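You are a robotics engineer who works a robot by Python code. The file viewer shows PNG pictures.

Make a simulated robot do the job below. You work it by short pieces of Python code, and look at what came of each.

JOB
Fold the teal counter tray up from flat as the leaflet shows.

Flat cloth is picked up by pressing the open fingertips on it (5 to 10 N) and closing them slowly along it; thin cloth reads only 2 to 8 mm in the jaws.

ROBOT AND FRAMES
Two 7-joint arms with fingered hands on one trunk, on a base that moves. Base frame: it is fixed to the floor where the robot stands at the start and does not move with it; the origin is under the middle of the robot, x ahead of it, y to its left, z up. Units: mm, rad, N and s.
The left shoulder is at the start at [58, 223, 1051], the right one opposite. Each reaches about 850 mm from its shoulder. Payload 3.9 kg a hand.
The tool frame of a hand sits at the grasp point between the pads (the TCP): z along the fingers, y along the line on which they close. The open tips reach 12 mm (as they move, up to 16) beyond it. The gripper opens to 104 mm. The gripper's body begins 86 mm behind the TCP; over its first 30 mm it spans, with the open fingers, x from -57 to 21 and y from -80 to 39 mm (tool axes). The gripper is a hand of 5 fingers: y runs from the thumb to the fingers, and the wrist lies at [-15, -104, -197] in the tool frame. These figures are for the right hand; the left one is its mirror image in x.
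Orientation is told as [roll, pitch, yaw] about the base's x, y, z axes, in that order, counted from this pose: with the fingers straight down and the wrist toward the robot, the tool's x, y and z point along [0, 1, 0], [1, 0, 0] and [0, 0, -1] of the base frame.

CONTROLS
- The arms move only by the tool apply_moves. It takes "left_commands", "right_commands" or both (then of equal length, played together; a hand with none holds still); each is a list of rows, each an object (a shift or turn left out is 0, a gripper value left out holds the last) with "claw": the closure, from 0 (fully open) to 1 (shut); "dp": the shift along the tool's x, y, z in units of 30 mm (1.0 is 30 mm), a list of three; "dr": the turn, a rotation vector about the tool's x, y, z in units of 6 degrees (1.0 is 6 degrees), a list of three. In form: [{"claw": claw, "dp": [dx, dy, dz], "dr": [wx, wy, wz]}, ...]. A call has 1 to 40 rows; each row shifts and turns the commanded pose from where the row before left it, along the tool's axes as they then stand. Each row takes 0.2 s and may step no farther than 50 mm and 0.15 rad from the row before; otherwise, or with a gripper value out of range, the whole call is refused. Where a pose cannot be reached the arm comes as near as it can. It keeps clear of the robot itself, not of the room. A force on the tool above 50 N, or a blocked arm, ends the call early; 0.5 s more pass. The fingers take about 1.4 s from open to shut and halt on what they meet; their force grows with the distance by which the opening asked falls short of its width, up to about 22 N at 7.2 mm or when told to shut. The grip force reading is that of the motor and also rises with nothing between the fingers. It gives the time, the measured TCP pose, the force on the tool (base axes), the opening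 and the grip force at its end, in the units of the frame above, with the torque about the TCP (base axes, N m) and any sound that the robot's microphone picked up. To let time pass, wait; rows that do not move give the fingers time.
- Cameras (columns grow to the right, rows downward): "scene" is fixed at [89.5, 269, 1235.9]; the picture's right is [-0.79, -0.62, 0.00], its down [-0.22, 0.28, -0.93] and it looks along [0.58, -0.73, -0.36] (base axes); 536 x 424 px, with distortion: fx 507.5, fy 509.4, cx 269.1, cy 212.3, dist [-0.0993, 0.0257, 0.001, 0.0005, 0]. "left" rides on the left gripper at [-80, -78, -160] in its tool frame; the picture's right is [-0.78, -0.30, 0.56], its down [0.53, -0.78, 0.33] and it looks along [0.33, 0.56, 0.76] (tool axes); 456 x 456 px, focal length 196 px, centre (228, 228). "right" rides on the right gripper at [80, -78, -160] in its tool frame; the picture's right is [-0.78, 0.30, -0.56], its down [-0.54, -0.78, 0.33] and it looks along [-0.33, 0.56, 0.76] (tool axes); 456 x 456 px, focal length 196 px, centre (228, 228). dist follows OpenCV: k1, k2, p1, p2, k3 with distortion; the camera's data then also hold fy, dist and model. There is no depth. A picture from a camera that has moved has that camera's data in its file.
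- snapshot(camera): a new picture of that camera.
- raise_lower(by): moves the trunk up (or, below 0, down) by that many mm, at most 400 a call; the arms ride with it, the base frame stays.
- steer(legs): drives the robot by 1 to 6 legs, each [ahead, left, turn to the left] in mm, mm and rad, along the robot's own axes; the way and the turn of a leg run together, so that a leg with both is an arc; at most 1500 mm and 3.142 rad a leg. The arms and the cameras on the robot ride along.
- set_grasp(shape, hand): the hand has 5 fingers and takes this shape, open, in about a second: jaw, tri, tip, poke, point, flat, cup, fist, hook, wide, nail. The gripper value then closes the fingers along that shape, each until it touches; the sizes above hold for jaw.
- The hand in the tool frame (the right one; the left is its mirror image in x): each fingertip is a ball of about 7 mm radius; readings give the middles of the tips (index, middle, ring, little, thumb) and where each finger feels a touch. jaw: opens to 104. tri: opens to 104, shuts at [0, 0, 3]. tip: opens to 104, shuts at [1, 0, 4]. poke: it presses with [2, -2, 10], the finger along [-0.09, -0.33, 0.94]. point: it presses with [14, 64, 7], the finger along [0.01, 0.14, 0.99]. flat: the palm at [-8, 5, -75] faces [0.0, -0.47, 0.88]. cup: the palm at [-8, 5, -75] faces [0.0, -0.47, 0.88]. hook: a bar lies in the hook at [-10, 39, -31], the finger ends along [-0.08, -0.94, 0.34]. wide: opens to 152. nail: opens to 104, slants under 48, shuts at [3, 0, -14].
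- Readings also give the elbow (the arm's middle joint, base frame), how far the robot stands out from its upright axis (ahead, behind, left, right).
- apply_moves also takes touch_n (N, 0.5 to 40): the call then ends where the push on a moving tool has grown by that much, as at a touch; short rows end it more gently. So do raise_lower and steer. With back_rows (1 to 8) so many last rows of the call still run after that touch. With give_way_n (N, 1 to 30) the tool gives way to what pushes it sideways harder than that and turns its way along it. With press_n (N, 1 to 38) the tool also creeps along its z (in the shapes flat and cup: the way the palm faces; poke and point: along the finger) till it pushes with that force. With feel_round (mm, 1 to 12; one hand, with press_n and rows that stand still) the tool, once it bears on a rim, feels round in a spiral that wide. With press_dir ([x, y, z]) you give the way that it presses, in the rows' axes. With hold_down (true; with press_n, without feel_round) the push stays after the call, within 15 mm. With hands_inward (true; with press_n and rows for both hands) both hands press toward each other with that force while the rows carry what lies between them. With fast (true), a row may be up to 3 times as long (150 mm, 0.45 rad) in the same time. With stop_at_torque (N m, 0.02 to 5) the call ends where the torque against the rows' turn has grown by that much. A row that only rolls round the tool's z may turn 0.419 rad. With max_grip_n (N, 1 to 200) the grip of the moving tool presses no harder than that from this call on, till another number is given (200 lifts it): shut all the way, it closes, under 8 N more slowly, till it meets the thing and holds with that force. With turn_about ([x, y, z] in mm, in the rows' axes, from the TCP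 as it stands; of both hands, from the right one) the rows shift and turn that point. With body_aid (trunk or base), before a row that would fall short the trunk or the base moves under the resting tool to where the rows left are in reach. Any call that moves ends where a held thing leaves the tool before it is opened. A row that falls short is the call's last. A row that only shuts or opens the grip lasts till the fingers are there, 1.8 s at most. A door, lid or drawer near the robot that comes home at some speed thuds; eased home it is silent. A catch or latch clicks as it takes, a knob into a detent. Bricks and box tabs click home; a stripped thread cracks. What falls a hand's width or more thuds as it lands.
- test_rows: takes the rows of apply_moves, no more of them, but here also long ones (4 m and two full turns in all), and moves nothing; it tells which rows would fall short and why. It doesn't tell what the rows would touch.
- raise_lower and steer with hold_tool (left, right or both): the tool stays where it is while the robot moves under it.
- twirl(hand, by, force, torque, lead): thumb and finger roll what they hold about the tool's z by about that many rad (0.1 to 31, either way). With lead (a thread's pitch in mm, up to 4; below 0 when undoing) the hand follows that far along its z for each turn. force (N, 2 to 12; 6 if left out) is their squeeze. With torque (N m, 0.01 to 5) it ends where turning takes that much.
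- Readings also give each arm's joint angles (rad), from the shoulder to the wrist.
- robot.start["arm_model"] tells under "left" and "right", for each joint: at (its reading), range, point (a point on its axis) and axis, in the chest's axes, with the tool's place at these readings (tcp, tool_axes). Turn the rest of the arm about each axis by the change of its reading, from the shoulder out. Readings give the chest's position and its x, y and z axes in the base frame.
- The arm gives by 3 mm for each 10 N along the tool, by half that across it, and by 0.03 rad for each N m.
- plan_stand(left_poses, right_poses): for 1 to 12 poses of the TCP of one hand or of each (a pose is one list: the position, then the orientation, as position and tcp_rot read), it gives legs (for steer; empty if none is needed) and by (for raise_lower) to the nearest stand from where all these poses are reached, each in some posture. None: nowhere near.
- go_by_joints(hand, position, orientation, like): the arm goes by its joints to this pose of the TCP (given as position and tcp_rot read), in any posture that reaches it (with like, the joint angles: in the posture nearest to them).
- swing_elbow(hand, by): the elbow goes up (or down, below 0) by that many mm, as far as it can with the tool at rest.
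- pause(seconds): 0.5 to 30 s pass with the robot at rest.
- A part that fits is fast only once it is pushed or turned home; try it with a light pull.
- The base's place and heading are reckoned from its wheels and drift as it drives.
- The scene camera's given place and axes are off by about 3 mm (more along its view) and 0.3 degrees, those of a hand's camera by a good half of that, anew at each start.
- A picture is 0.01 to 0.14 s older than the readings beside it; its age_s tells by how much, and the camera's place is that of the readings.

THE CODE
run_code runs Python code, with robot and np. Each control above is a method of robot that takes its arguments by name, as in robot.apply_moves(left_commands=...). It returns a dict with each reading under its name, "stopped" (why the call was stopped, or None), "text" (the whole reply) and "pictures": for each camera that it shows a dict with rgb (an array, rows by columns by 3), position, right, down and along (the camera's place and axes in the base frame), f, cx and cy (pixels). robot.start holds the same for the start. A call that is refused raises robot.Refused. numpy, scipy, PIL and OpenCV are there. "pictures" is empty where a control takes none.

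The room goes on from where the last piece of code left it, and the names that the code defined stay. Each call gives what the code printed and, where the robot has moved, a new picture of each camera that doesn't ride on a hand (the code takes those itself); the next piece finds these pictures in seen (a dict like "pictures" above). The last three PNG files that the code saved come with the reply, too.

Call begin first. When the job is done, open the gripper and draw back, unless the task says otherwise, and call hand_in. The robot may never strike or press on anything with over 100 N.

Request:
begin()

```text
The code runs in /workdir/runs/start0.
t: 0.0
left_position: [498.2, -61.2, 1057.2]
left_tcp_rot: [0.003, 0.001, -0.001]
left_ft_force: [-0.1, 0.9, 0.0]
left_ft_torque: [0.04, -0.01, 0.02]
left_grip_width: 103.7
left_finger_force: 0.0
left_shape: jaw
left_fingertips: [[-6.3, 57.7, 3.2], [10.7, 59.2, 4.5], [28.3, 59.6, 0.0], [42.7, 56.6, -19.5], [0.0, -58.4, 2.5]]
left_joint angles: [2.08, 0.124, -1.323, 1.562, -1.88, 1.766, -1.77]
left_elbow: [365.0, 242.7, 1166.5]
right_position: [312.8, -427.9, 1050.5]
right_tcp_rot: [0.002, -0.002, 0.001]
right_ft_force: [0.6, -0.6, -0.3]
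right_ft_torque: [0.03, 0.03, 0.01]
right_grip_width: 103.4
right_finger_force: 0.2
right_shape: jaw
right_fingertips: [[4.7, 57.7, 3.6], [-11.8, 58.7, 3.8], [-27.9, 59.5, 0.0], [-42.7, 57.1, -18.4], [-0.2, -59.0, 1.8]]
right_joint angles: [1.037, 2.286, -0.49, 2.171, 2.101, -1.063, 0.197]
right_elbow: [-90.8, -476.3, 1196.6]
trunk travel left (down, up): [-175.0, 216.0]
robot x, y, heading: [-1.5, -2.5, 0.003]
stands out: [576.0, 424.0, 304.0, 551.0]
chest position: [17.7, -2.1, 1056.0]
chest axes: [[0.9859, 0.0003, -0.1671], [0.0, 1.0, 0.002], [0.1671, -0.002, 0.9859]]
at 0 s; pictures: scene
```

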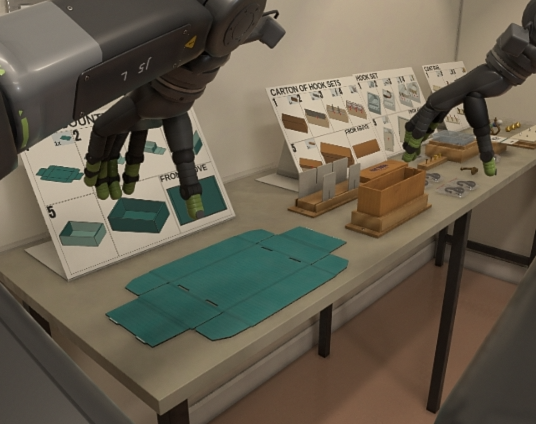

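```python
from PIL import Image
import cv2, json
print(robot.start.keys())
print(robot.start['arm_model'])
def save(p,name,sc=2):
    im=Image.fromarray(p['rgb']); im=im.resize((im.width*sc,im.height*sc),Image.LANCZOS); im.save(name)
for c in ['scene','left','right']:
    r=robot.snapshot(camera=c)
    p=r['pictures'][c]
    print(c,{k:v for k,v in p.items() if k!='rgb'})
    save(p,c+'.png')
```

```text
dict_keys(['stopped', 'text', 't', 'left_position', 'left_tcp_rot', 'left_ft_force', 'left_ft_torque', 'left_grip_width', 'left_finger_force', 'left_shape', 'left_fingertips', 'left_joint angles', 'left_elbow', 'right_position', 'right_tcp_rot', 'right_ft_force', 'right_ft_torque', 'right_grip_width', 'right_finger_force', 'right_shape', 'right_fingertips', 'right_joint angles', 'right_elbow', 'trunk travel left (down, up)', 'robot x, y, heading', 'stands out', 'chest position', 'chest axes', 'pictures', 'arm_model'])
{'left': {'at': [2.08096, 0.12305, -1.32383, 1.56224, -1.87937, 1.76662, -1.76976], 'range': [[-1.15192, 2.96706], [-0.40143, 2.56563], [-2.56563, 2.56563], [0.03491, 2.51327], [-2.86234, 2.86234], [-2.00713, 2.00713], [-3.00197, 3.00197]], 'point': [[39.4, 155.6, 0.2], [39.4, 225.2, 0.1], [124.5, 237.3, 47.7], [322.8, 246.4, 164.4], [339.3, 156.0, 200.9], [337.5, -41.5, 258.0], [377.5, -41.6, 220.2]], 'axis': [[-0.0003, -1.0, 0.002], [-0.4888, 0.0019, 0.8724], [-0.8659, -0.1234, -0.4848], [0.5, -0.2444, -0.8308], [0.0085, 0.9607, -0.2775], [0.6732, 0.1997, 0.712], [-0.7269, 0.0024, 0.6867]], 'slides': [False, False, False, False, False, False, False], 'tcp': [473.5, -57.1, 81.0], 'tool_axes': [[0.0003, 1.0, -0.0031], [0.9859, 0.0002, 0.1673], [0.1673, -0.0031, -0.9859]]}, 'right': {'at': [1.03673, 2.28638, -0.49009, 2.17171, 2.1012, -1.06343, 0.19775], 'range':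 [[-1.15192, 2.96706], [-0.40143, 2.56563], [-2.56563, 2.56563], [0.03491, 2.51327], [-2.86234, 2.86234], [-2.00713, 2.00713], [-3.00197, 3.00197]], 'point': [[39.3, -151.4, 0.8], [39.3, -220.9, 1.0], [-16.3, -295.0, 33.9], [-130.8, -474.1, 122.4], [-40.4, -473.3, 162.4], [153.2, -437.9, 221.7], [193.2, -438.0, 184.0]], 'axis': [[-0.0003, -1.0, 0.002], [-0.5086, -0.0015, -0.861], [-0.5651, -0.7539, 0.3351], [-0.3338, 0.5804, 0.7427], [0.9418, 0.1723, 0.2886], [0.1347, -0.9802, 0.1454], [0.7267, -0.002, -0.6869]], 'slides': [False, False, False, False, False, False, False], 'tcp': [289.2, -423.4, 44.7], 'tool_axes': [[0.0002, 1.0, -0.0027], [0.986, 0.0002, 0.167], [0.167, -0.0027, -0.986]]}}
scene {'position': array([  89.5,  269. , 1235.9]), 'right': array([-0.7865, -0.6175,  0.    ]), 'down': array([-0.2205,  0.2809, -0.9341]), 'along': array([ 0.5768, -0.7347, -0.3571]), 'f': 507.5, 'cx': 269.1, 'cy': 212.3, 'fy': 509.4, 'dist': array([-0.0993,  0.0257,  0.001 ,  0.0005,  0.    ]), 'model': 'radial', 'age_s': 0.131}
left {'position': array([ 422.6, -141.1, 1216.6]), 'right': array([-0.2949, -0.7764, -0.5571]), 'down': array([-0.7769,  0.5342, -0.3332]), 'along': array([ 0.5563,  0.3346, -0.7607]), 'f': 196.0, 'cx': 228.0, 'cy': 228.0, 'age_s': 0.1}
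right {'position': array([ 234.2, -348.5, 1209.1]), 'right': array([ 0.2974, -0.7769,  0.555 ]), 'down': array([-0.777 , -0.5347, -0.3321]), 'along': array([ 0.5548, -0.3325, -0.7627]), 'f': 196.0, 'cx': 228.0, 'cy': 228.0, 'age_s': 0.112}
at 0 s; pictures: scene.png, left.png, right.png
```

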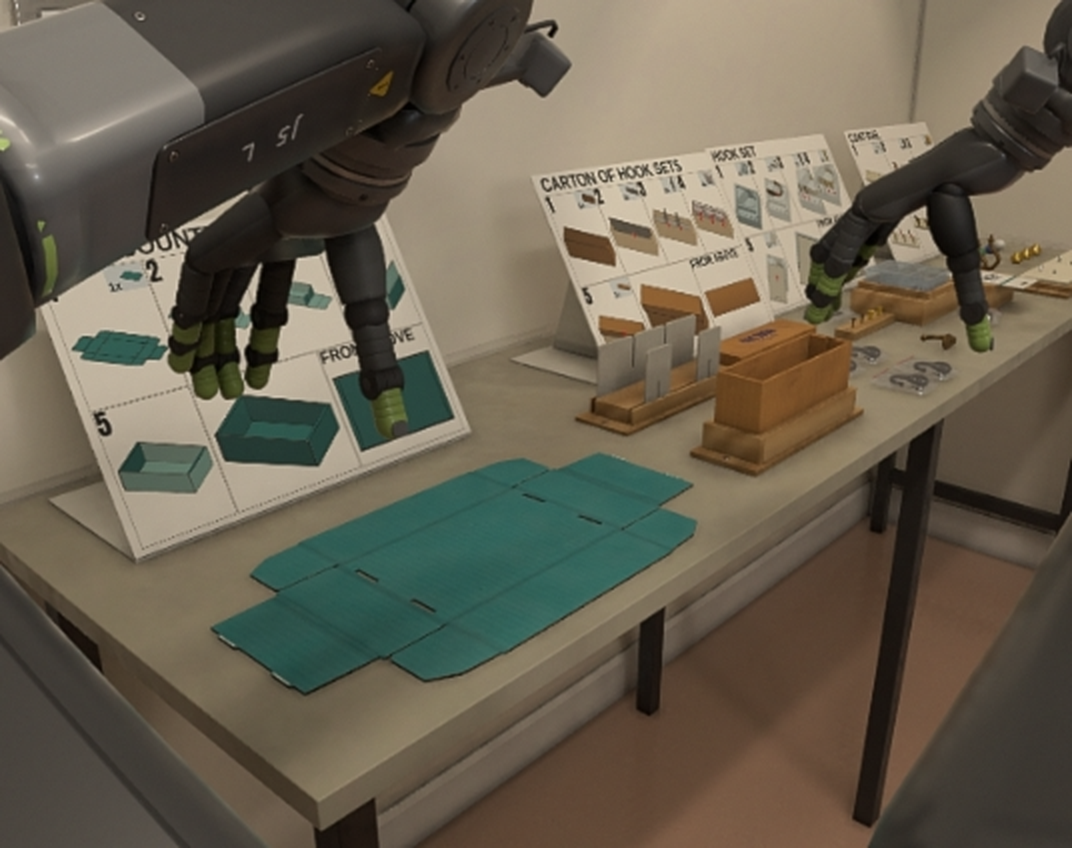

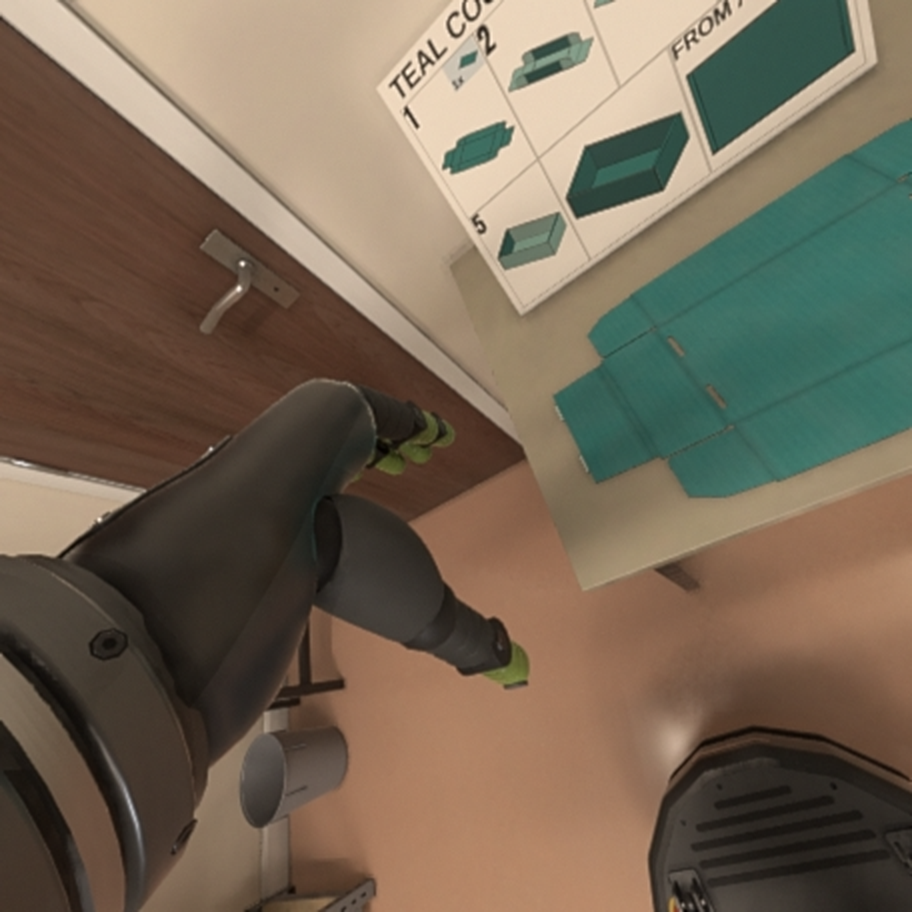

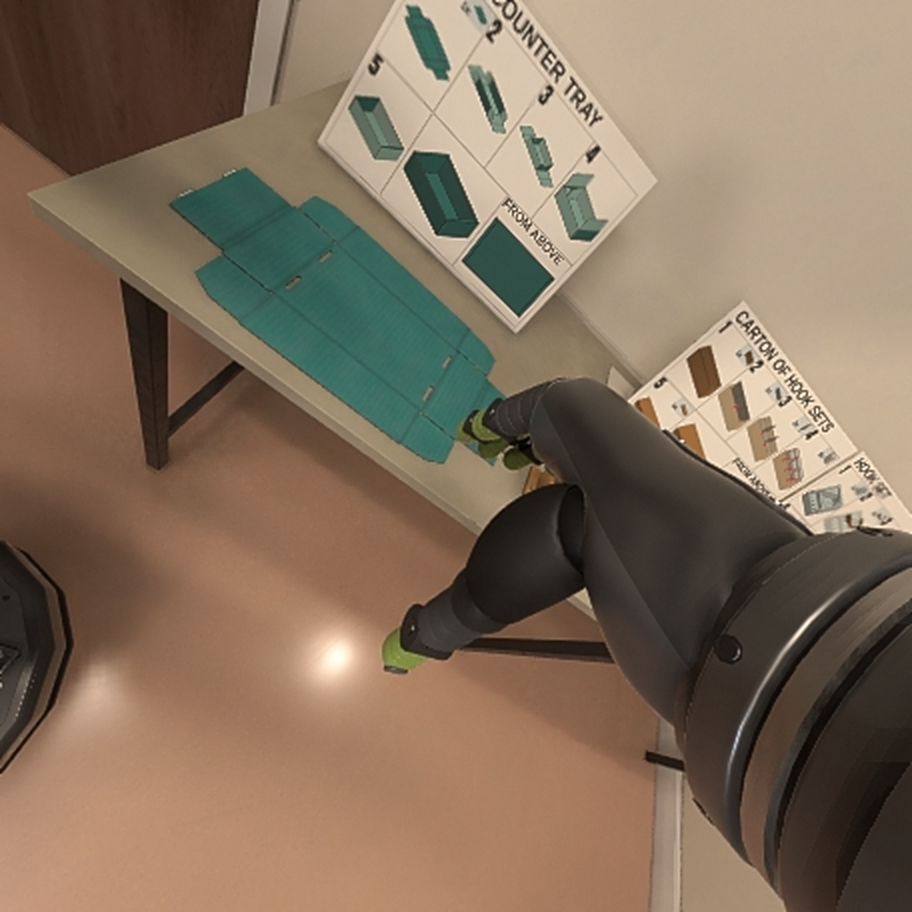

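```python
from scipy.spatial.transform import Rotation as Rot
from PIL import ImageDraw
np.set_printoptions(precision=1,suppress=True,linewidth=160)
R0=np.array([[0,1,0],[1,0,0],[0,0,-1.]]).T
def rpy2R(rpy): return Rot.from_euler('xyz',rpy).as_matrix()@R0
def R2rpy(R): return Rot.from_matrix(R@R0.T).as_euler('xyz')
def ray(p,u,v):
    if 'dist' in p:
        K=np.array([[p['f'],0,p['cx']],[0,p['fy'],p['cy']],[0,0,1]])
        x,y=cv2.undistortPoints(np.array([[[u,v]]],float),K,np.array(p['dist']))[0,0]
    else:
        x=(u-p['cx'])/p['f']; y=(v-p['cy'])/p['f']
    d=np.array(p['right'])*x+np.array(p['down'])*y+np.array(p['along'])
    return np.array(p['position'],float),d/np.linalg.norm(d)
def proj(p,X):
    X=np.atleast_2d(np.array(X,float))-p['position']
    c=np.stack([X@p['right'],X@p['down'],X@p['along']],1)
    x=c[:,0]/c[:,2]; y=c[:,1]/c[:,2]
    if 'dist' in p:
        k1,k2,p1,p2,k3=p['dist']; r2=x*x+y*y; s=1+k1*r2+k2*r2*r2+k3*r2**3
        xd=x*s+2*p1*x*y+p2*(r2+2*x*x); yd=y*s+p1*(r2+2*y*y)+2*p2*x*y
        return np.stack([xd*p['f']+p['cx'],yd*p['fy']+p['cy']],1)
    return np.stack([x*p['f']+p['cx'],y*p['f']+p['cy']],1)
def tri(obs):
    A=np.zeros((3,3));b=np.zeros(3);rs=[]
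    for p,u,v in obs:
        o,d=ray(p,u,v);M=np.eye(3)-np.outer(d,d);A+=M;b+=M@o;rs.append((o,M))
    X=np.linalg.solve(A,b)
    return X,np.array([np.linalg.norm(M@(X-o)) for o,M in rs])
def onz(p,u,v,z):
    o,d=ray(p,u,v);return o+d*(z-o[2])/d[2]
def snap(c):
    return robot.snapshot(camera=c)['pictures'][c]
S0=snap('scene');L0=snap('left');Rr0=snap('right')
h=lambda u,v:(u/2-.25,v/2-.25)
for name,o in {'tablecorner':[(S0,*h(317,797)),(L0,*h(584,588)),(Rr0,*h(28,192))],
 'flapL_near':[(S0,*h(305,692)),(L0,*h(597,483)),(Rr0,*h(170,204))],
 'flapL_far':[(S0,*h(211,628)),(L0,*h(554,398)),(Rr0,*h(246,167))],
 'slotnear':[(S0,*h(424,605)),(L0,*h(716,397)),(Rr0,*h(293,282))],
 'slotfar':[(S0,*h(367,576)),(L0,*h(676,346)),(Rr0,*h(325,256))],
 'slotRnear':[(S0,*h(590,518)),(Rr0,*h(428,393))],
 'slotRfar':[(S0,*h(534,497)),(Rr0,*h(446,362))],
 'leafBL':[(S0,*h(137,560)),(L0,*h(522,315)),(Rr0,*h(319,145))],
 'leafBR':[(S0,*h(470,432)),(L0,*h(877,63)),(Rr0,*h(517,332))],
 }.items():
    print(name,*tri(o))
```

```text
tablecorner [502.4 -36.6 801. ] [1.2 1.7 0.6]
flapL_near [ 591.3 -101.5  802.5] [1.1 1.1 0. ]
flapL_far [ 716.4 -109.8  802.2] [1.1 1.8 0.8]
slotnear [ 606.1 -239.2  804.4] [1.2 1.4 0.7]
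slotfar [ 679.8 -244.6  803.3] [1.2 2.3 1.7]
slotRnear [ 590.9 -450.6  805.3] [1.2 1.2]
slotRfar [ 662.1 -454.5  805. ] [1.7 1.7]
leafBL [ 865.9 -133.8  801.4] [0.5 1.7 2.2]
leafBR [ 829.2 -548.2  808.4] [3.  4.3 1.4]
at 0 s; pictures: none, as the robot has not moved
```

```python
from scipy.spatial.transform import Slerp
ST={}
def upd(r):
    for k,v in r.items():
        if k not in('pictures','text'): ST[k]=v
    return r
upd(robot.start)
def pose(hd): return np.array(ST[hd+'_position'],float),rpy2R(ST[hd+'_tcp_rot'])
def rows_from(p0,R0_,wps,claw=None):
    rows=[];p=np.array(p0,float);R=R0_
    for w in wps:
        q,Q=w[0],w[1]
        row={'dp':list(map(float,R.T@(q-p)/30)),'dr':list(map(float,Rot.from_matrix(R.T@Q).as_rotvec()/np.radians(6)))}
        c=w[2] if len(w)>2 else claw
        if c is not None: row['claw']=float(c)
        rows.append(row);p=q;R=Q
    return rows
def interp(p0,Ra,p1,Rb,n):
    rv=Rot.from_matrix(Ra.T@Rb).as_rotvec()
    return [(p0+(np.array(p1)-p0)*i/n,Ra@Rot.from_rotvec(rv*i/n).as_matrix()) for i in range(1,n+1)]
def nsteps(p0,Ra,p1,Rb,step=30,astep=0.1):
    return max(1,int(np.ceil(np.linalg.norm(np.array(p1)-p0)/step)),int(np.ceil(Rot.from_matrix(Ra.T@Rb).magnitude()/astep)))
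def show(r=None,hs=('left','right')):
    if r is not None and r.get('stopped'): print('STOPPED',r['stopped'])
    for hd in hs:
        print(hd,np.array(ST[hd+'_position']),np.round(ST[hd+'_tcp_rot'],3).tolist(),'F',np.array(ST[hd+'_ft_force']),'w',ST[hd+'_grip_width'],'ff',ST[hd+'_finger_force'])
CAMP={'right':np.array([80,-78,-160.]),'left':np.array([-80,-78,-160.])}
CAMR={}
for hd,p in(('left',L0),('right',Rr0)):
    P,R=pose(hd); CAMR[hd]=R.T@np.stack([p['right'],p['down'],p['along']],1); print(hd,R.T@(p['position']-P),np.round(CAMR[hd],3).tolist())
print(robot.snapshot(camera='scene')['text'])
print(tri([(L0,*h(377,89)),(S0,*h(46,325))]))
print(tri([(Rr0,*h(657,180)),(S0,*h(377,200))]))
for nm,(u,v) in {'e1':(317,797),'e2':(700,560),'e3':(940,412),'back':(0,505)}.items(): print(nm,onz(S0,*h(u,v),802))
for u,v in[(60,590),(0,541),(72,640)]: print(onz(Rr0,*h(u,v),120))
for u,v in[(655,850),(690,770),(760,730),(860,755)]: print(onz(L0,*h(u,v),200))
```

```text
left [ -79.5  -75.7 -159.6] [[-0.778, 0.532, 0.333], [-0.294, -0.777, 0.557], [0.555, 0.336, 0.761]]
right [  79.8  -78.2 -158.6] [[-0.776, -0.535, -0.335], [0.298, -0.778, 0.553], [-0.556, 0.329, 0.763]]
taken
(array([ 992.8, -143.6, 1035.4]), array([37.8, 37.8]))
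(array([ 981.8, -558.7, 1061.3]), array([2.1, 2.1]))
e1 [502.4 -35.  802. ]
e2 [ 470.1 -448.6  802. ]
e3 [ 421.9 -972.2  802. ]
back [1082.2 -107.2  802. ]
[ 226.1 -143.   120. ]
[264.3 -12.4 120. ]
[ 159.3 -215.   120. ]
[147.4 211.5 200. ]
[242.6  82.8 200. ]
[269.8 -65.3 200. ]
[ 205.7 -178.1  200. ]
at 0 s; pictures: none, as the robot has not moved
```

```python
r=upd(robot.steer(legs=[[0,-150,0]]));print(r['text'])
p=snap('scene');print({k:v for k,v in p.items() if k!='rgb'})
```

```text
t: 2.1
left_position: [500.2, -212.2, 1056.3]
left_tcp_rot: [0.003, 0.001, -0.001]
left_ft_force: [0.0, 1.0, 0.9]
left_ft_torque: [-0.01, 0.0, 0.01]
left_grip_width: 103.7
left_finger_force: 0.0
left_shape: jaw
left_fingertips: [[-6.3, 57.7, 3.2], [10.7, 59.2, 4.5], [28.3, 59.6, 0.0], [42.7, 56.6, -19.5], [0.0, -58.4, 2.5]]
left_joint angles: [2.082, 0.122, -1.325, 1.562, -1.88, 1.768, -1.77]
left_elbow: [370.0, 91.6, 1164.1]
right_position: [311.7, -577.9, 1050.0]
right_tcp_rot: [0.002, -0.002, 0.001]
right_ft_force: [-0.4, -0.4, 0.3]
right_ft_torque: [0.02, -0.06, 0.01]
right_grip_width: 103.4
right_finger_force: 0.0
right_shape: jaw
right_fingertips: [[4.7, 57.7, 3.6], [-11.8, 58.7, 3.8], [-27.9, 59.5, 0.0], [-42.7, 57.1, -18.4], [-0.2, -59.0, 1.8]]
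right_joint angles: [1.037, 2.286, -0.49, 2.171, 2.101, -1.065, 0.199]
right_elbow: [-94.2, -626.7, 1196.0]
trunk travel left (down, up): [-175.0, 216.0]
robot x, y, heading: [1.6, -150.7, -0.0]
stands out: [576.0, 424.0, 305.0, 551.0]
chest position: [18.8, -152.6, 1058.4]
chest axes: [[0.986, 0.0, -0.167], [0.0003, 1.0, 0.0017], [0.167, -0.0017, 0.986]]
{'position': array([  89.5,  269. , 1235.9]), 'right': array([-0.8, -0.6,  0. ]), 'down': array([-0.2,  0.3, -0.9]), 'along': array([ 0.6, -0.7, -0.4]), 'f': 507.5, 'cx': 269.1, 'cy': 212.3, 'fy': 509.4, 'dist': array([-0.1,  0. ,  0. ,  0. ,  0. ]), 'model': 'radial', 'age_s': 0.112}
at 2 s; pictures: scene
```

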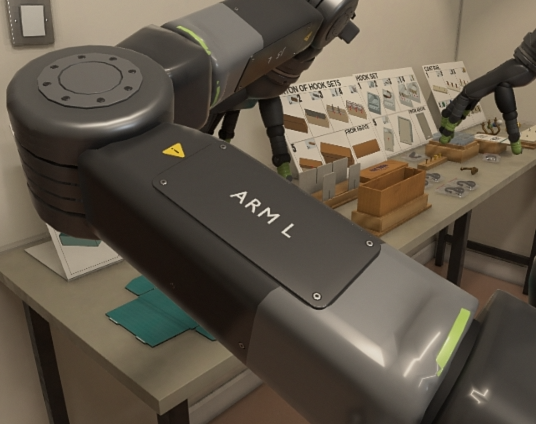

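```python
r=upd(robot.steer(legs=[[0,-160,0],[60,0,-0.085]]));print(r['text'])
L1=snap('left');R1=snap('right');save(L1,'left.png');save(R1,'right.png')
```

```text
t: 4.9
left_position: [550.3, -418.7, 1056.9]
left_tcp_rot: [0.003, 0.001, -0.085]
left_ft_force: [-0.8, 0.4, 0.2]
left_ft_torque: [0.01, -0.02, 0.02]
left_grip_width: 104.0
left_finger_force: 0.0
left_shape: jaw
left_fingertips: [[-6.3, 57.7, 3.2], [10.7, 59.2, 4.5], [28.3, 59.6, 0.0], [42.7, 56.6, -19.5], [0.0, -58.4, 2.5]]
left_joint angles: [2.082, 0.122, -1.325, 1.56, -1.878, 1.768, -1.772]
left_elbow: [439.9, -103.2, 1166.9]
right_position: [331.9, -766.6, 1049.4]
right_tcp_rot: [0.003, 0.003, -0.083]
right_ft_force: [-0.7, 0.3, 0.0]
right_ft_torque: [0.01, -0.03, -0.04]
right_grip_width: 103.5
right_finger_force: 0.1
right_shape: jaw
right_fingertips: [[4.7, 57.7, 3.6], [-11.8, 58.7, 3.8], [-27.9, 59.5, 0.0], [-42.7, 57.1, -18.4], [-0.2, -59.0, 1.8]]
right_joint angles: [1.037, 2.286, -0.49, 2.171, 2.101, -1.065, 0.197]
right_elbow: [-71.8, -783.3, 1200.2]
trunk travel left (down, up): [-175.0, 216.0]
robot x, y, heading: [58.8, -316.4, -0.085]
stands out: [576.0, 424.0, 304.0, 551.0]
chest position: [74.4, -317.4, 1056.5]
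chest axes: [[0.9825, -0.083, -0.1668], [0.0845, 0.9964, 0.002], [0.1661, -0.016, 0.986]]
at 5 s; pictures: scene, left.png, right.png
```

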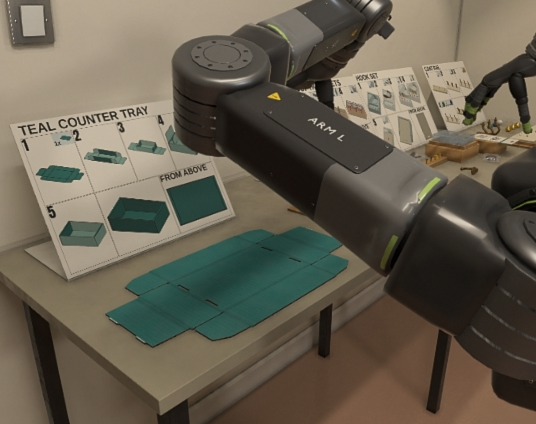

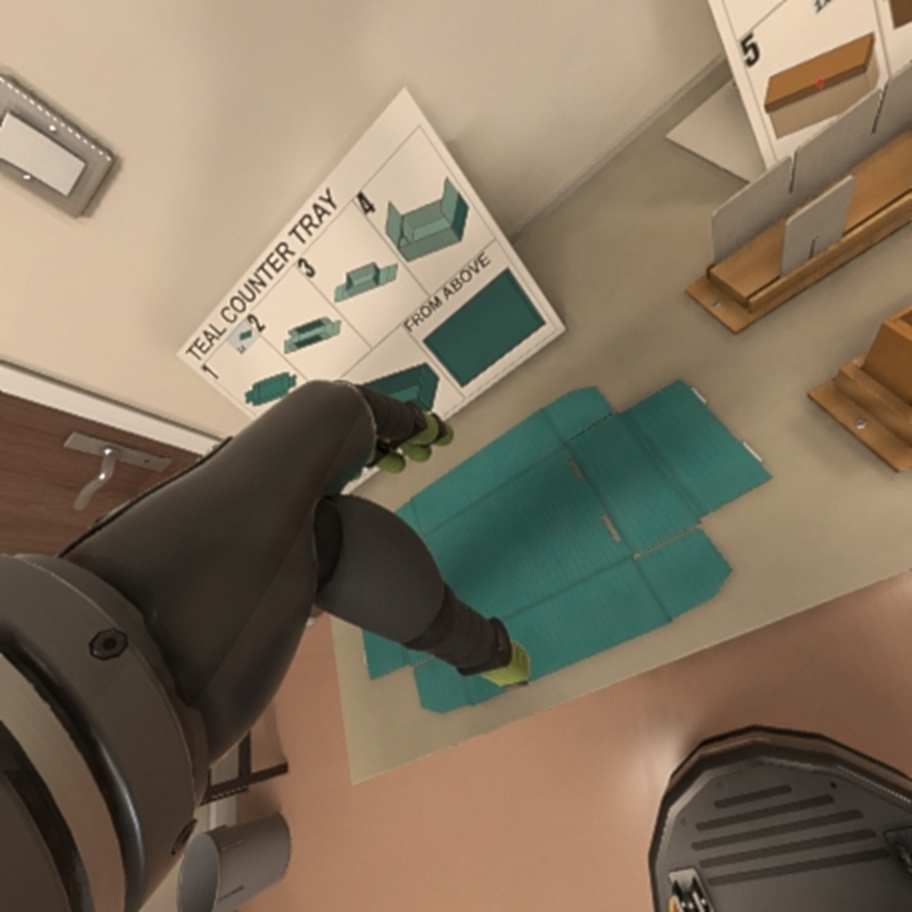

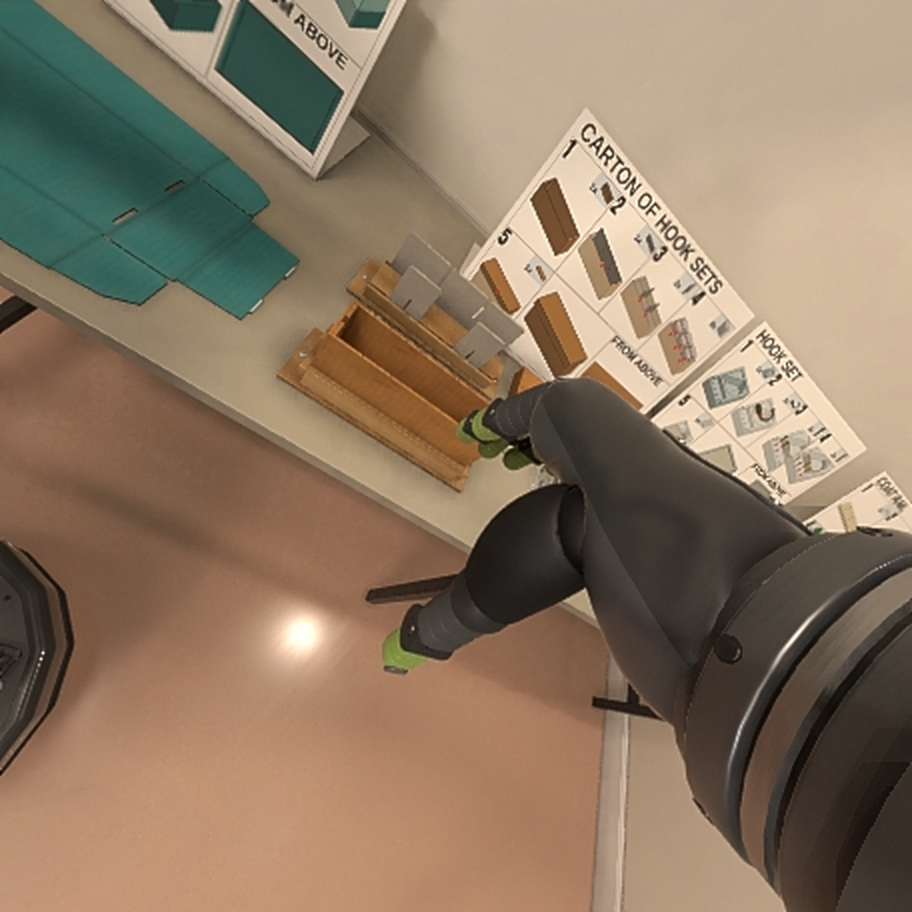

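```python
def plan(left=None,right=None,step=30,astep=0.1,cl=None,cr=None,n=None):
    tg={}
    for hd,t in(('left',left),('right',right)):
        if t is None: continue
        p0,Ra=pose(hd)
        p1=p0 if t[0] is None else np.array(t[0],float)
        Rb=Ra if t[1] is None else (np.array(t[1]) if np.ndim(t[1])==2 else rpy2R(t[1]))
        tg[hd]=(p0,Ra,p1,Rb)
    if n is None: n=max(nsteps(*v,step,astep) for v in tg.values())
    return {hd+'_commands':rows_from(v[0],v[1],interp(*v,n),claw=(cl if hd=='left' else cr)) for hd,v in tg.items()}
def go(left=None,right=None,step=30,astep=0.1,cl=None,cr=None,n=None,quiet=False,**kw):
    cm=plan(left,right,step,astep,cl,cr,n)
    r=upd(robot.apply_moves(**cm,**kw))
    if not quiet: show(r,[hd for hd,t in(('left',left),('right',right)) if t is not None])
    return r
def test(left=None,right=None,**k):
    print(robot.test_rows(**plan(left,right,**k))['text'])
TH=-0.085
test(left=([520,-50,1060],[0,0,TH]))
r=go(left=([520,-50,1060],[0,0,TH]))
print(r['text'])
test(right=([720,-480,1000],[0,0,TH]))
```

```text
every row is in reach
left fingertips at the last pose, as now bent (base frame): [[577.0, -59.0, 1057.0], [580.0, -42.0, 1056.0], [582.0, -25.0, 1060.0], [580.0, -10.0, 1079.0], [461.0, -43.0, 1058.0]]
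left [ 517.3  -47.9 1060.6] [0.003, 0.001, -0.085] F [ 0.6 -0.5 -0.3] w 104.0 ff 0.1
t: 8.5
left_position: [517.3, -47.9, 1060.6]
left_tcp_rot: [0.003, 0.001, -0.085]
left_ft_force: [0.6, -0.5, -0.3]
left_ft_torque: [-0.02, -0.04, 0.0]
left_grip_width: 104.0
left_finger_force: 0.1
left_shape: jaw
left_fingertips: [[-6.3, 57.7, 3.2], [10.7, 59.2, 4.5], [28.3, 59.6, 0.0], [42.7, 56.6, -19.5], [0.0, -58.4, 2.5]]
left_joint angles: [2.1, 1.234, -1.25, 2.07, -1.625, 1.665, -2.323]
left_elbow: [272.9, 194.4, 1105.1]
right_position: [331.0, -766.0, 1051.1]
right_tcp_rot: [0.003, 0.002, -0.083]
right_ft_force: [-0.5, 0.0, -0.3]
right_ft_torque: [0.0, -0.01, -0.01]
right_grip_width: 103.5
right_finger_force: 0.1
right_shape: jaw
right_fingertips: [[4.7, 57.7, 3.6], [-11.8, 58.7, 3.8], [-27.9, 59.5, 0.0], [-42.7, 57.1, -18.4], [-0.2, -59.0, 1.8]]
right_joint angles: [1.033, 2.283, -0.503, 2.175, 2.094, -1.054, 0.197]
right_elbow: [-74.0, -785.3, 1202.0]
left joints allow a turn about the tool's z of: [0.524, -2.269]
trunk travel left (down, up): [-175.0, 216.0]
robot x, y, heading: [58.7, -316.3, -0.085]
stands out: [512.0, 424.0, 597.0, 549.0]
chest position: [74.7, -315.6, 1060.2]
chest axes: [[0.9832, -0.0834, -0.1621], [0.0845, 0.9964, 0.0002], [0.1615, -0.0139, 0.9868]]
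every row is in reach
right fingertips at the last pose, as now bent (base frame): [[780.0, -480.0, 998.0], [779.0, -497.0, 997.0], [778.0, -514.0, 1001.0], [775.0, -528.0, 1020.0], [663.0, -476.0, 998.0]]
at 9 s; pictures: scene
```

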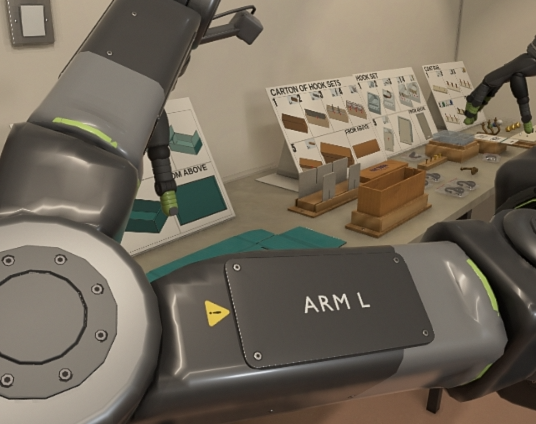

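```python
r=go(right=([730,-490,980],[0,0,TH]))
R2=snap('right');save(R2,'right.png')
def rectify(p,O,ex,ey,W,H,res=0.5):
    # O top-left, ex right, ey down (unit vectors), W,H mm
    xs,ys=np.meshgrid(np.arange(0,W,res),np.arange(0,H,res))
    X=np.array(O)+xs.reshape(-1,1)*np.array(ex)+ys.reshape(-1,1)*np.array(ey)
    uv=proj(p,X).astype(np.float32).reshape(xs.shape+(2,))
    return cv2.remap(p['rgb'],uv[...,0],uv[...,1],cv2.INTER_CUBIC)
BL=np.array([865.9,-133.8,802]);BR=np.array([830,-548,802]);TR=np.array([981.8,-558.7,1061.3])
lex=(BR-BL)/np.linalg.norm(BR-BL);ley=(BR-TR);ley-=lex*(ley@lex);ley/=np.linalg.norm(ley)
Image.fromarray(rectify(R2,BL-ley*310-lex*10,lex,ley,440,320,0.35)).save('leaf.png')
```

```text
right [ 731.6 -492.2  980.1] [0.001, 0.003, -0.083] F [ 0.6 -0.7 -0.3] w 103.5 ff 0.0
at 15 s; pictures: scene, right.png, leaf.png
```

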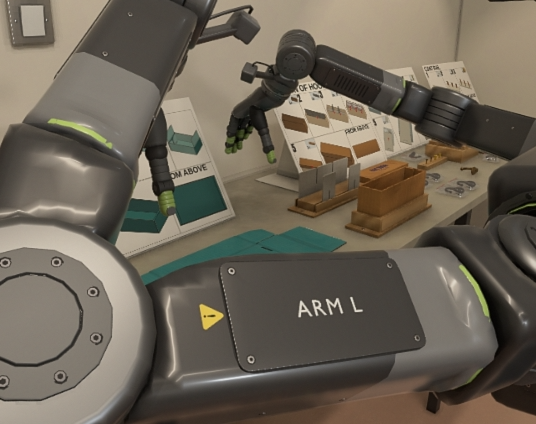

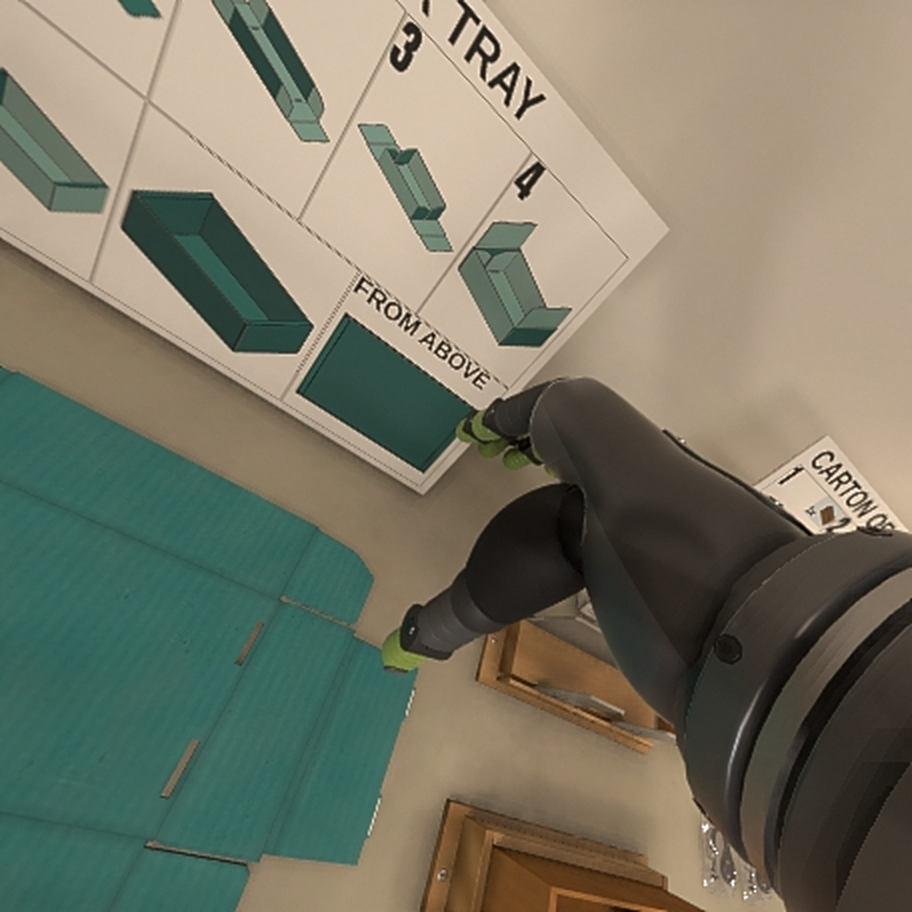

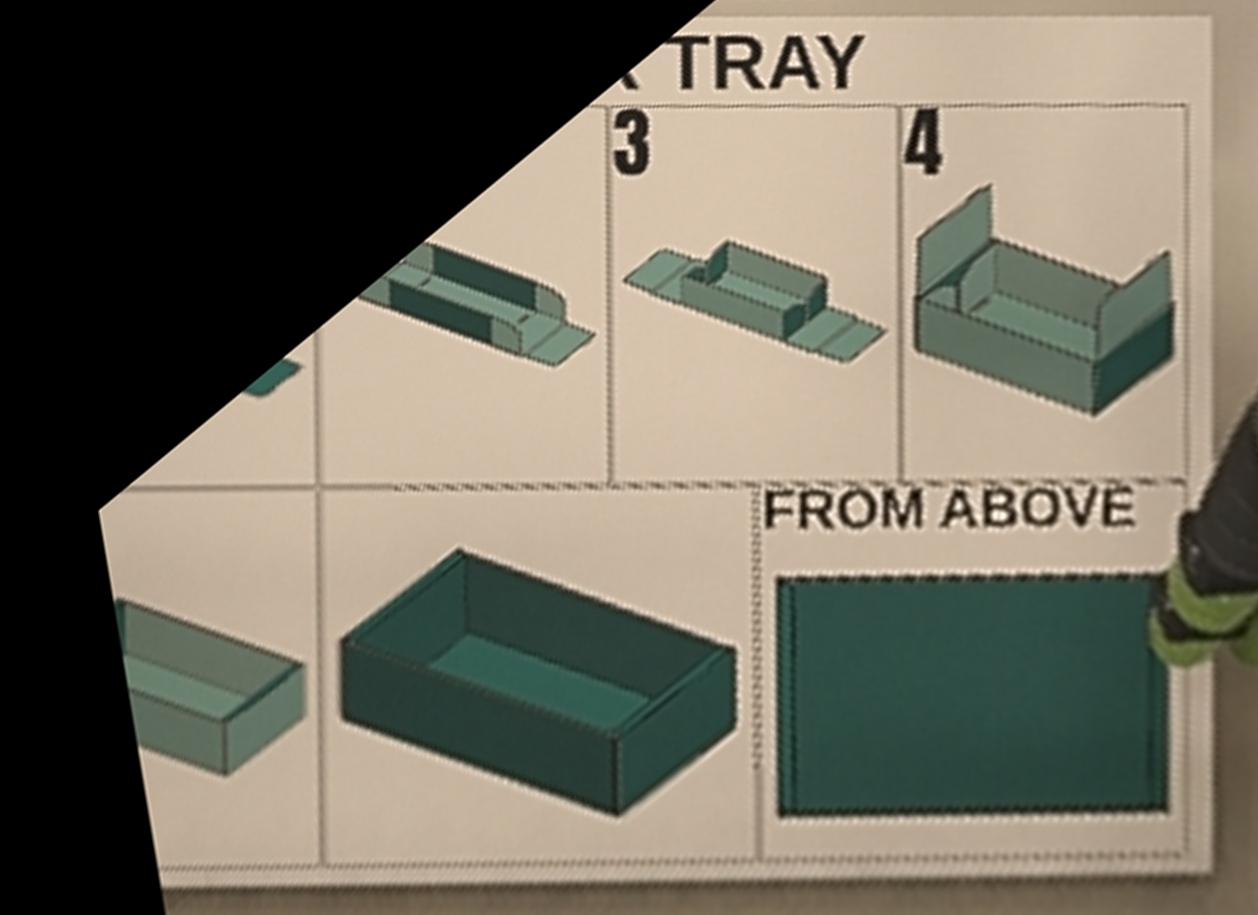

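```python
r=go(right=([690,-330,980],[0,0,TH]),left=([480,60,1060],None))
R3=snap('right')
Image.fromarray(rectify(R3,BL-ley*310-lex*10,lex,ley,440,320,0.45)).save('leaf.png')
r=go(right=([560,-520,1000],[0,0,TH]))
R4=snap('right');save(R4,'right.png')
EX=np.array([np.cos(TH),np.sin(TH),0]);EY=np.array([-np.sin(TH),np.cos(TH),0]);EZ=np.array([0,0,1.])
C0=np.array([635,-347,804.])
def top(p,z=804,W=600,H=380,res=0.5,C=None):
    C=np.array(C0 if C is None else C,float).copy();C[2]=z
    return rectify(p,C+EX*H/2+EY*W/2,-EY,-EX,W,H,res)
Image.fromarray(top(R4)).save('top.png')
```

```text
left [ 477.7   58.4 1057.2] [0.001, 0.002, -0.085] F [ 0.2  0.3 -1. ] w 104.0 ff 0.1
right [ 691.5 -327.1  979.5] [-0.005, -0.004, -0.086] F [0.6 0.  0.5] w 103.5 ff 0.1
right [ 558.3 -520.4 1000.6] [0.001, -0.001, -0.086] F [ 0.6  0.6 -0.3] w 103.5 ff 0.0
at 19 s; pictures: scene, leaf.png, right.png, top.png
```

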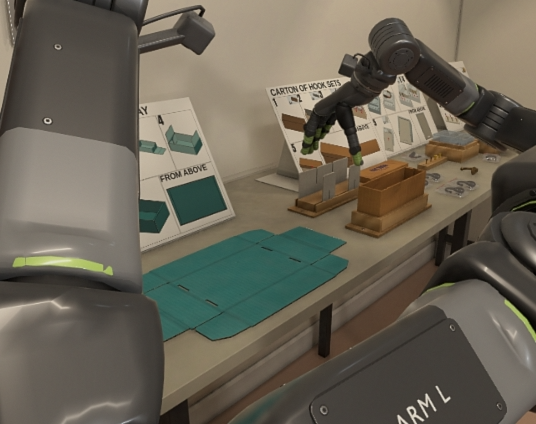

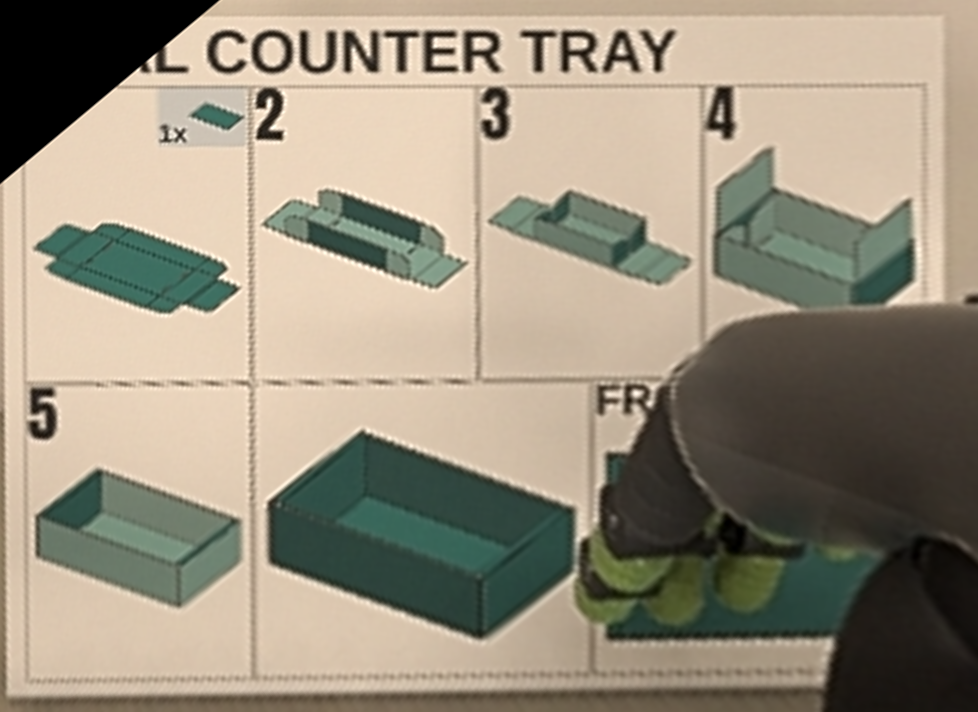

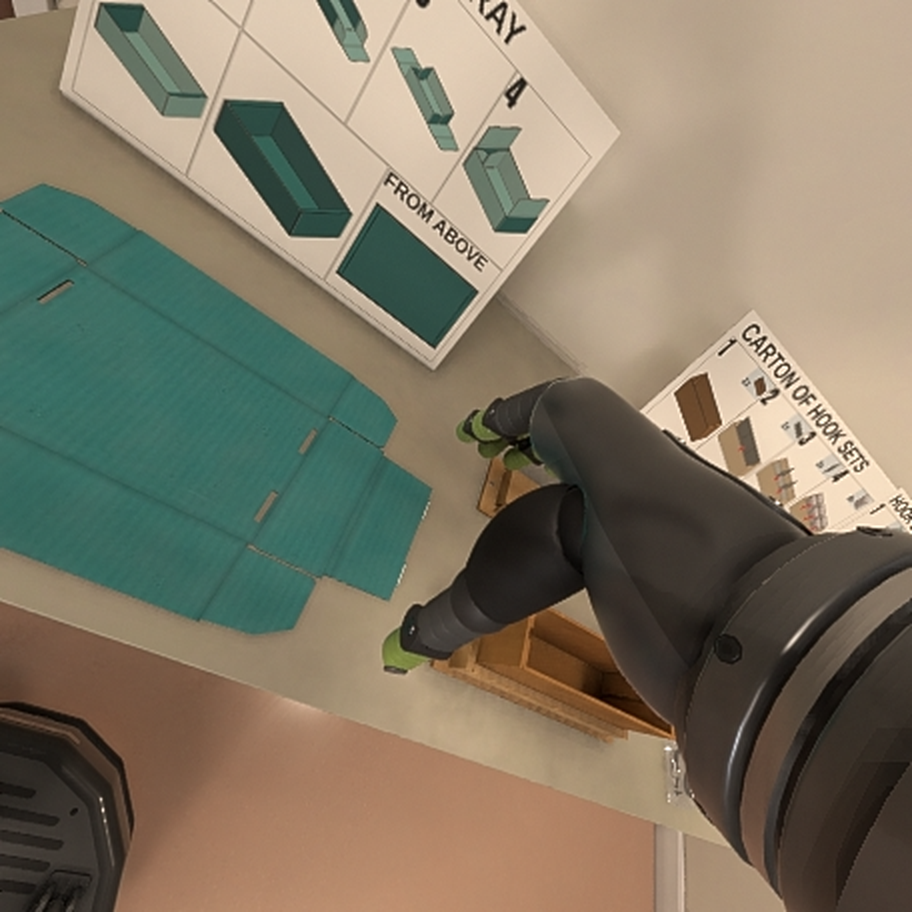

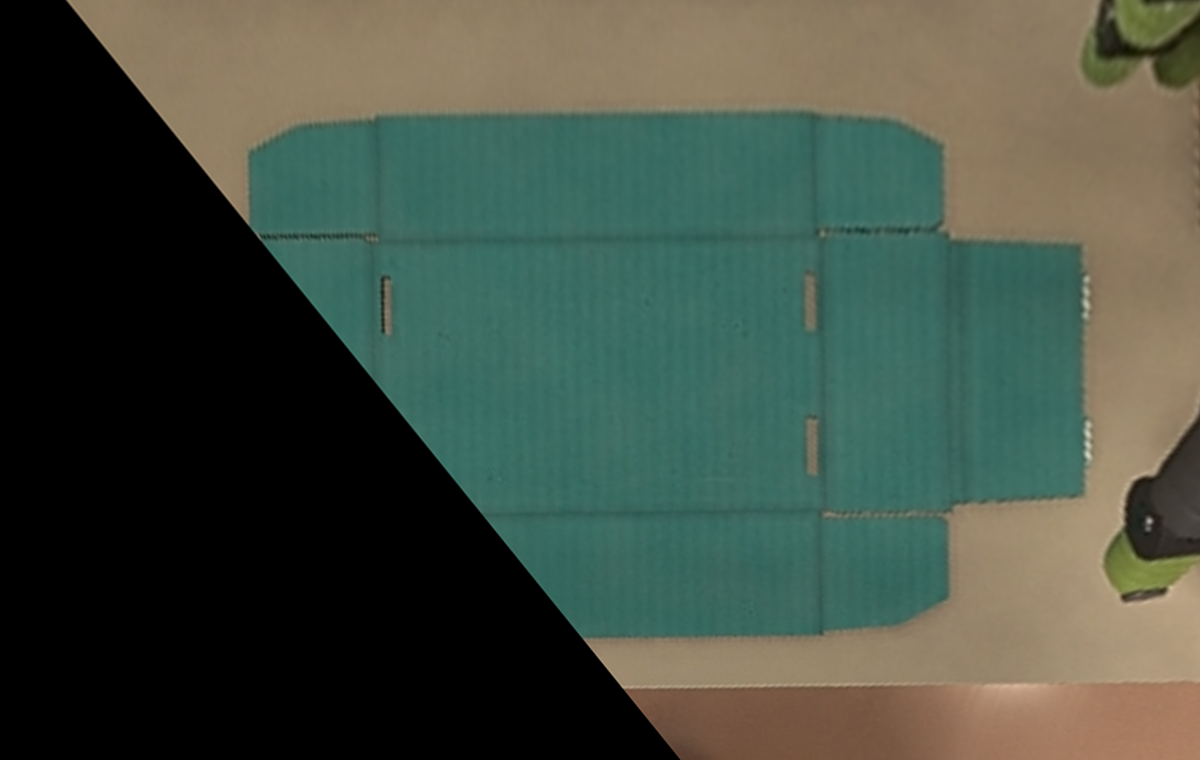

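```python
r=go(right=([450,-230,1040],[0,0,TH]),left=([470,150,1100],None))
tiles=[];tiles2=[]
for sh in ['jaw','point','poke','nail','flat','hook','wide','tip']:
    r=upd(robot.set_grasp(shape=sh,hand='right'))
    print(sh,r['right_fingertips'],r['right_grip_width'])
    s=snap('scene');uv=proj(s,np.array(ST['right_position'])+[-10,0,70])[0].astype(int)
    a=np.pad(s['rgb'],((150,150),(150,150),(0,0)))[uv[1]+150-100:uv[1]+150+100,uv[0]+150-100:uv[0]+150+100]
    tiles.append(cv2.resize(a,(400,400),interpolation=cv2.INTER_CUBIC))
    tiles2.append(cv2.resize(snap('right')['rgb'][130:400,130:400],(400,400),interpolation=cv2.INTER_CUBIC))
Image.fromarray(np.vstack([np.hstack(tiles[:4]),np.hstack(tiles[4:])])).save('a.png')
Image.fromarray(np.vstack([np.hstack(tiles2[:4]),np.hstack(tiles2[4:])])).save('b.png')
```

```text
left [ 470.2  150.7 1100.7] [0.001, 0.002, -0.085] F [-0.8 -0.5 -0.8] w 104.0 ff 0.1
right [ 448.2 -229.3 1038.3] [0.001, -0.001, -0.087] F [ 0.  -0.1 -0.3] w 103.5 ff 0.1
jaw [[4.7, 57.7, 3.6], [-11.8, 58.7, 3.8], [-27.9, 59.5, 0.0], [-42.7, 57.1, -18.4], [-0.2, -59.0, 1.8]] 103.5
point [[14.0, 61.8, 1.4], [-10.5, -8.3, -52.5], [-25.2, -10.2, -59.2], [-36.0, -9.5, -61.8], [18.0, 33.2, -25.6]] 0.1
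poke [[0.7, 6.3, 3.7], [-8.6, -3.1, -42.1], [-25.9, -7.2, -50.2], [-39.4, -8.3, -56.3], [10.6, 1.9, -40.2]] 0.1
nail [[0.4, 56.9, 1.5], [-8.7, -4.0, -47.4], [-25.5, -6.3, -55.1], [-37.6, -8.5, -61.7], [-0.3, -57.0, 1.5]] 98.2
flat [[10.9, 91.9, -20.1], [-9.7, 104.0, -17.5], [-32.0, 94.1, -20.2], [-55.7, 68.2, -29.3], [47.4, 53.0, -46.3]] 96.1
hook [[8.4, 36.6, -14.2], [-10.0, 38.9, -9.3], [-28.1, 33.8, -13.8], [-47.8, 24.8, -29.2], [49.0, 50.3, -43.2]] 40.0
wide [[5.4, 80.5, -12.2], [-11.5, 79.4, -11.0], [-26.2, 78.0, -13.6], [-46.0, 74.2, -33.8], [8.4, -78.6, -9.3]] 127.5
tip [[0.0, 59.0, 1.8], [-9.0, -3.6, -43.0], [-24.8, -7.1, -51.8], [-37.0, -7.8, -55.4], [1.1, -60.8, 0.4]] 98.2
at 31 s; pictures: scene, a.png, b.png
```

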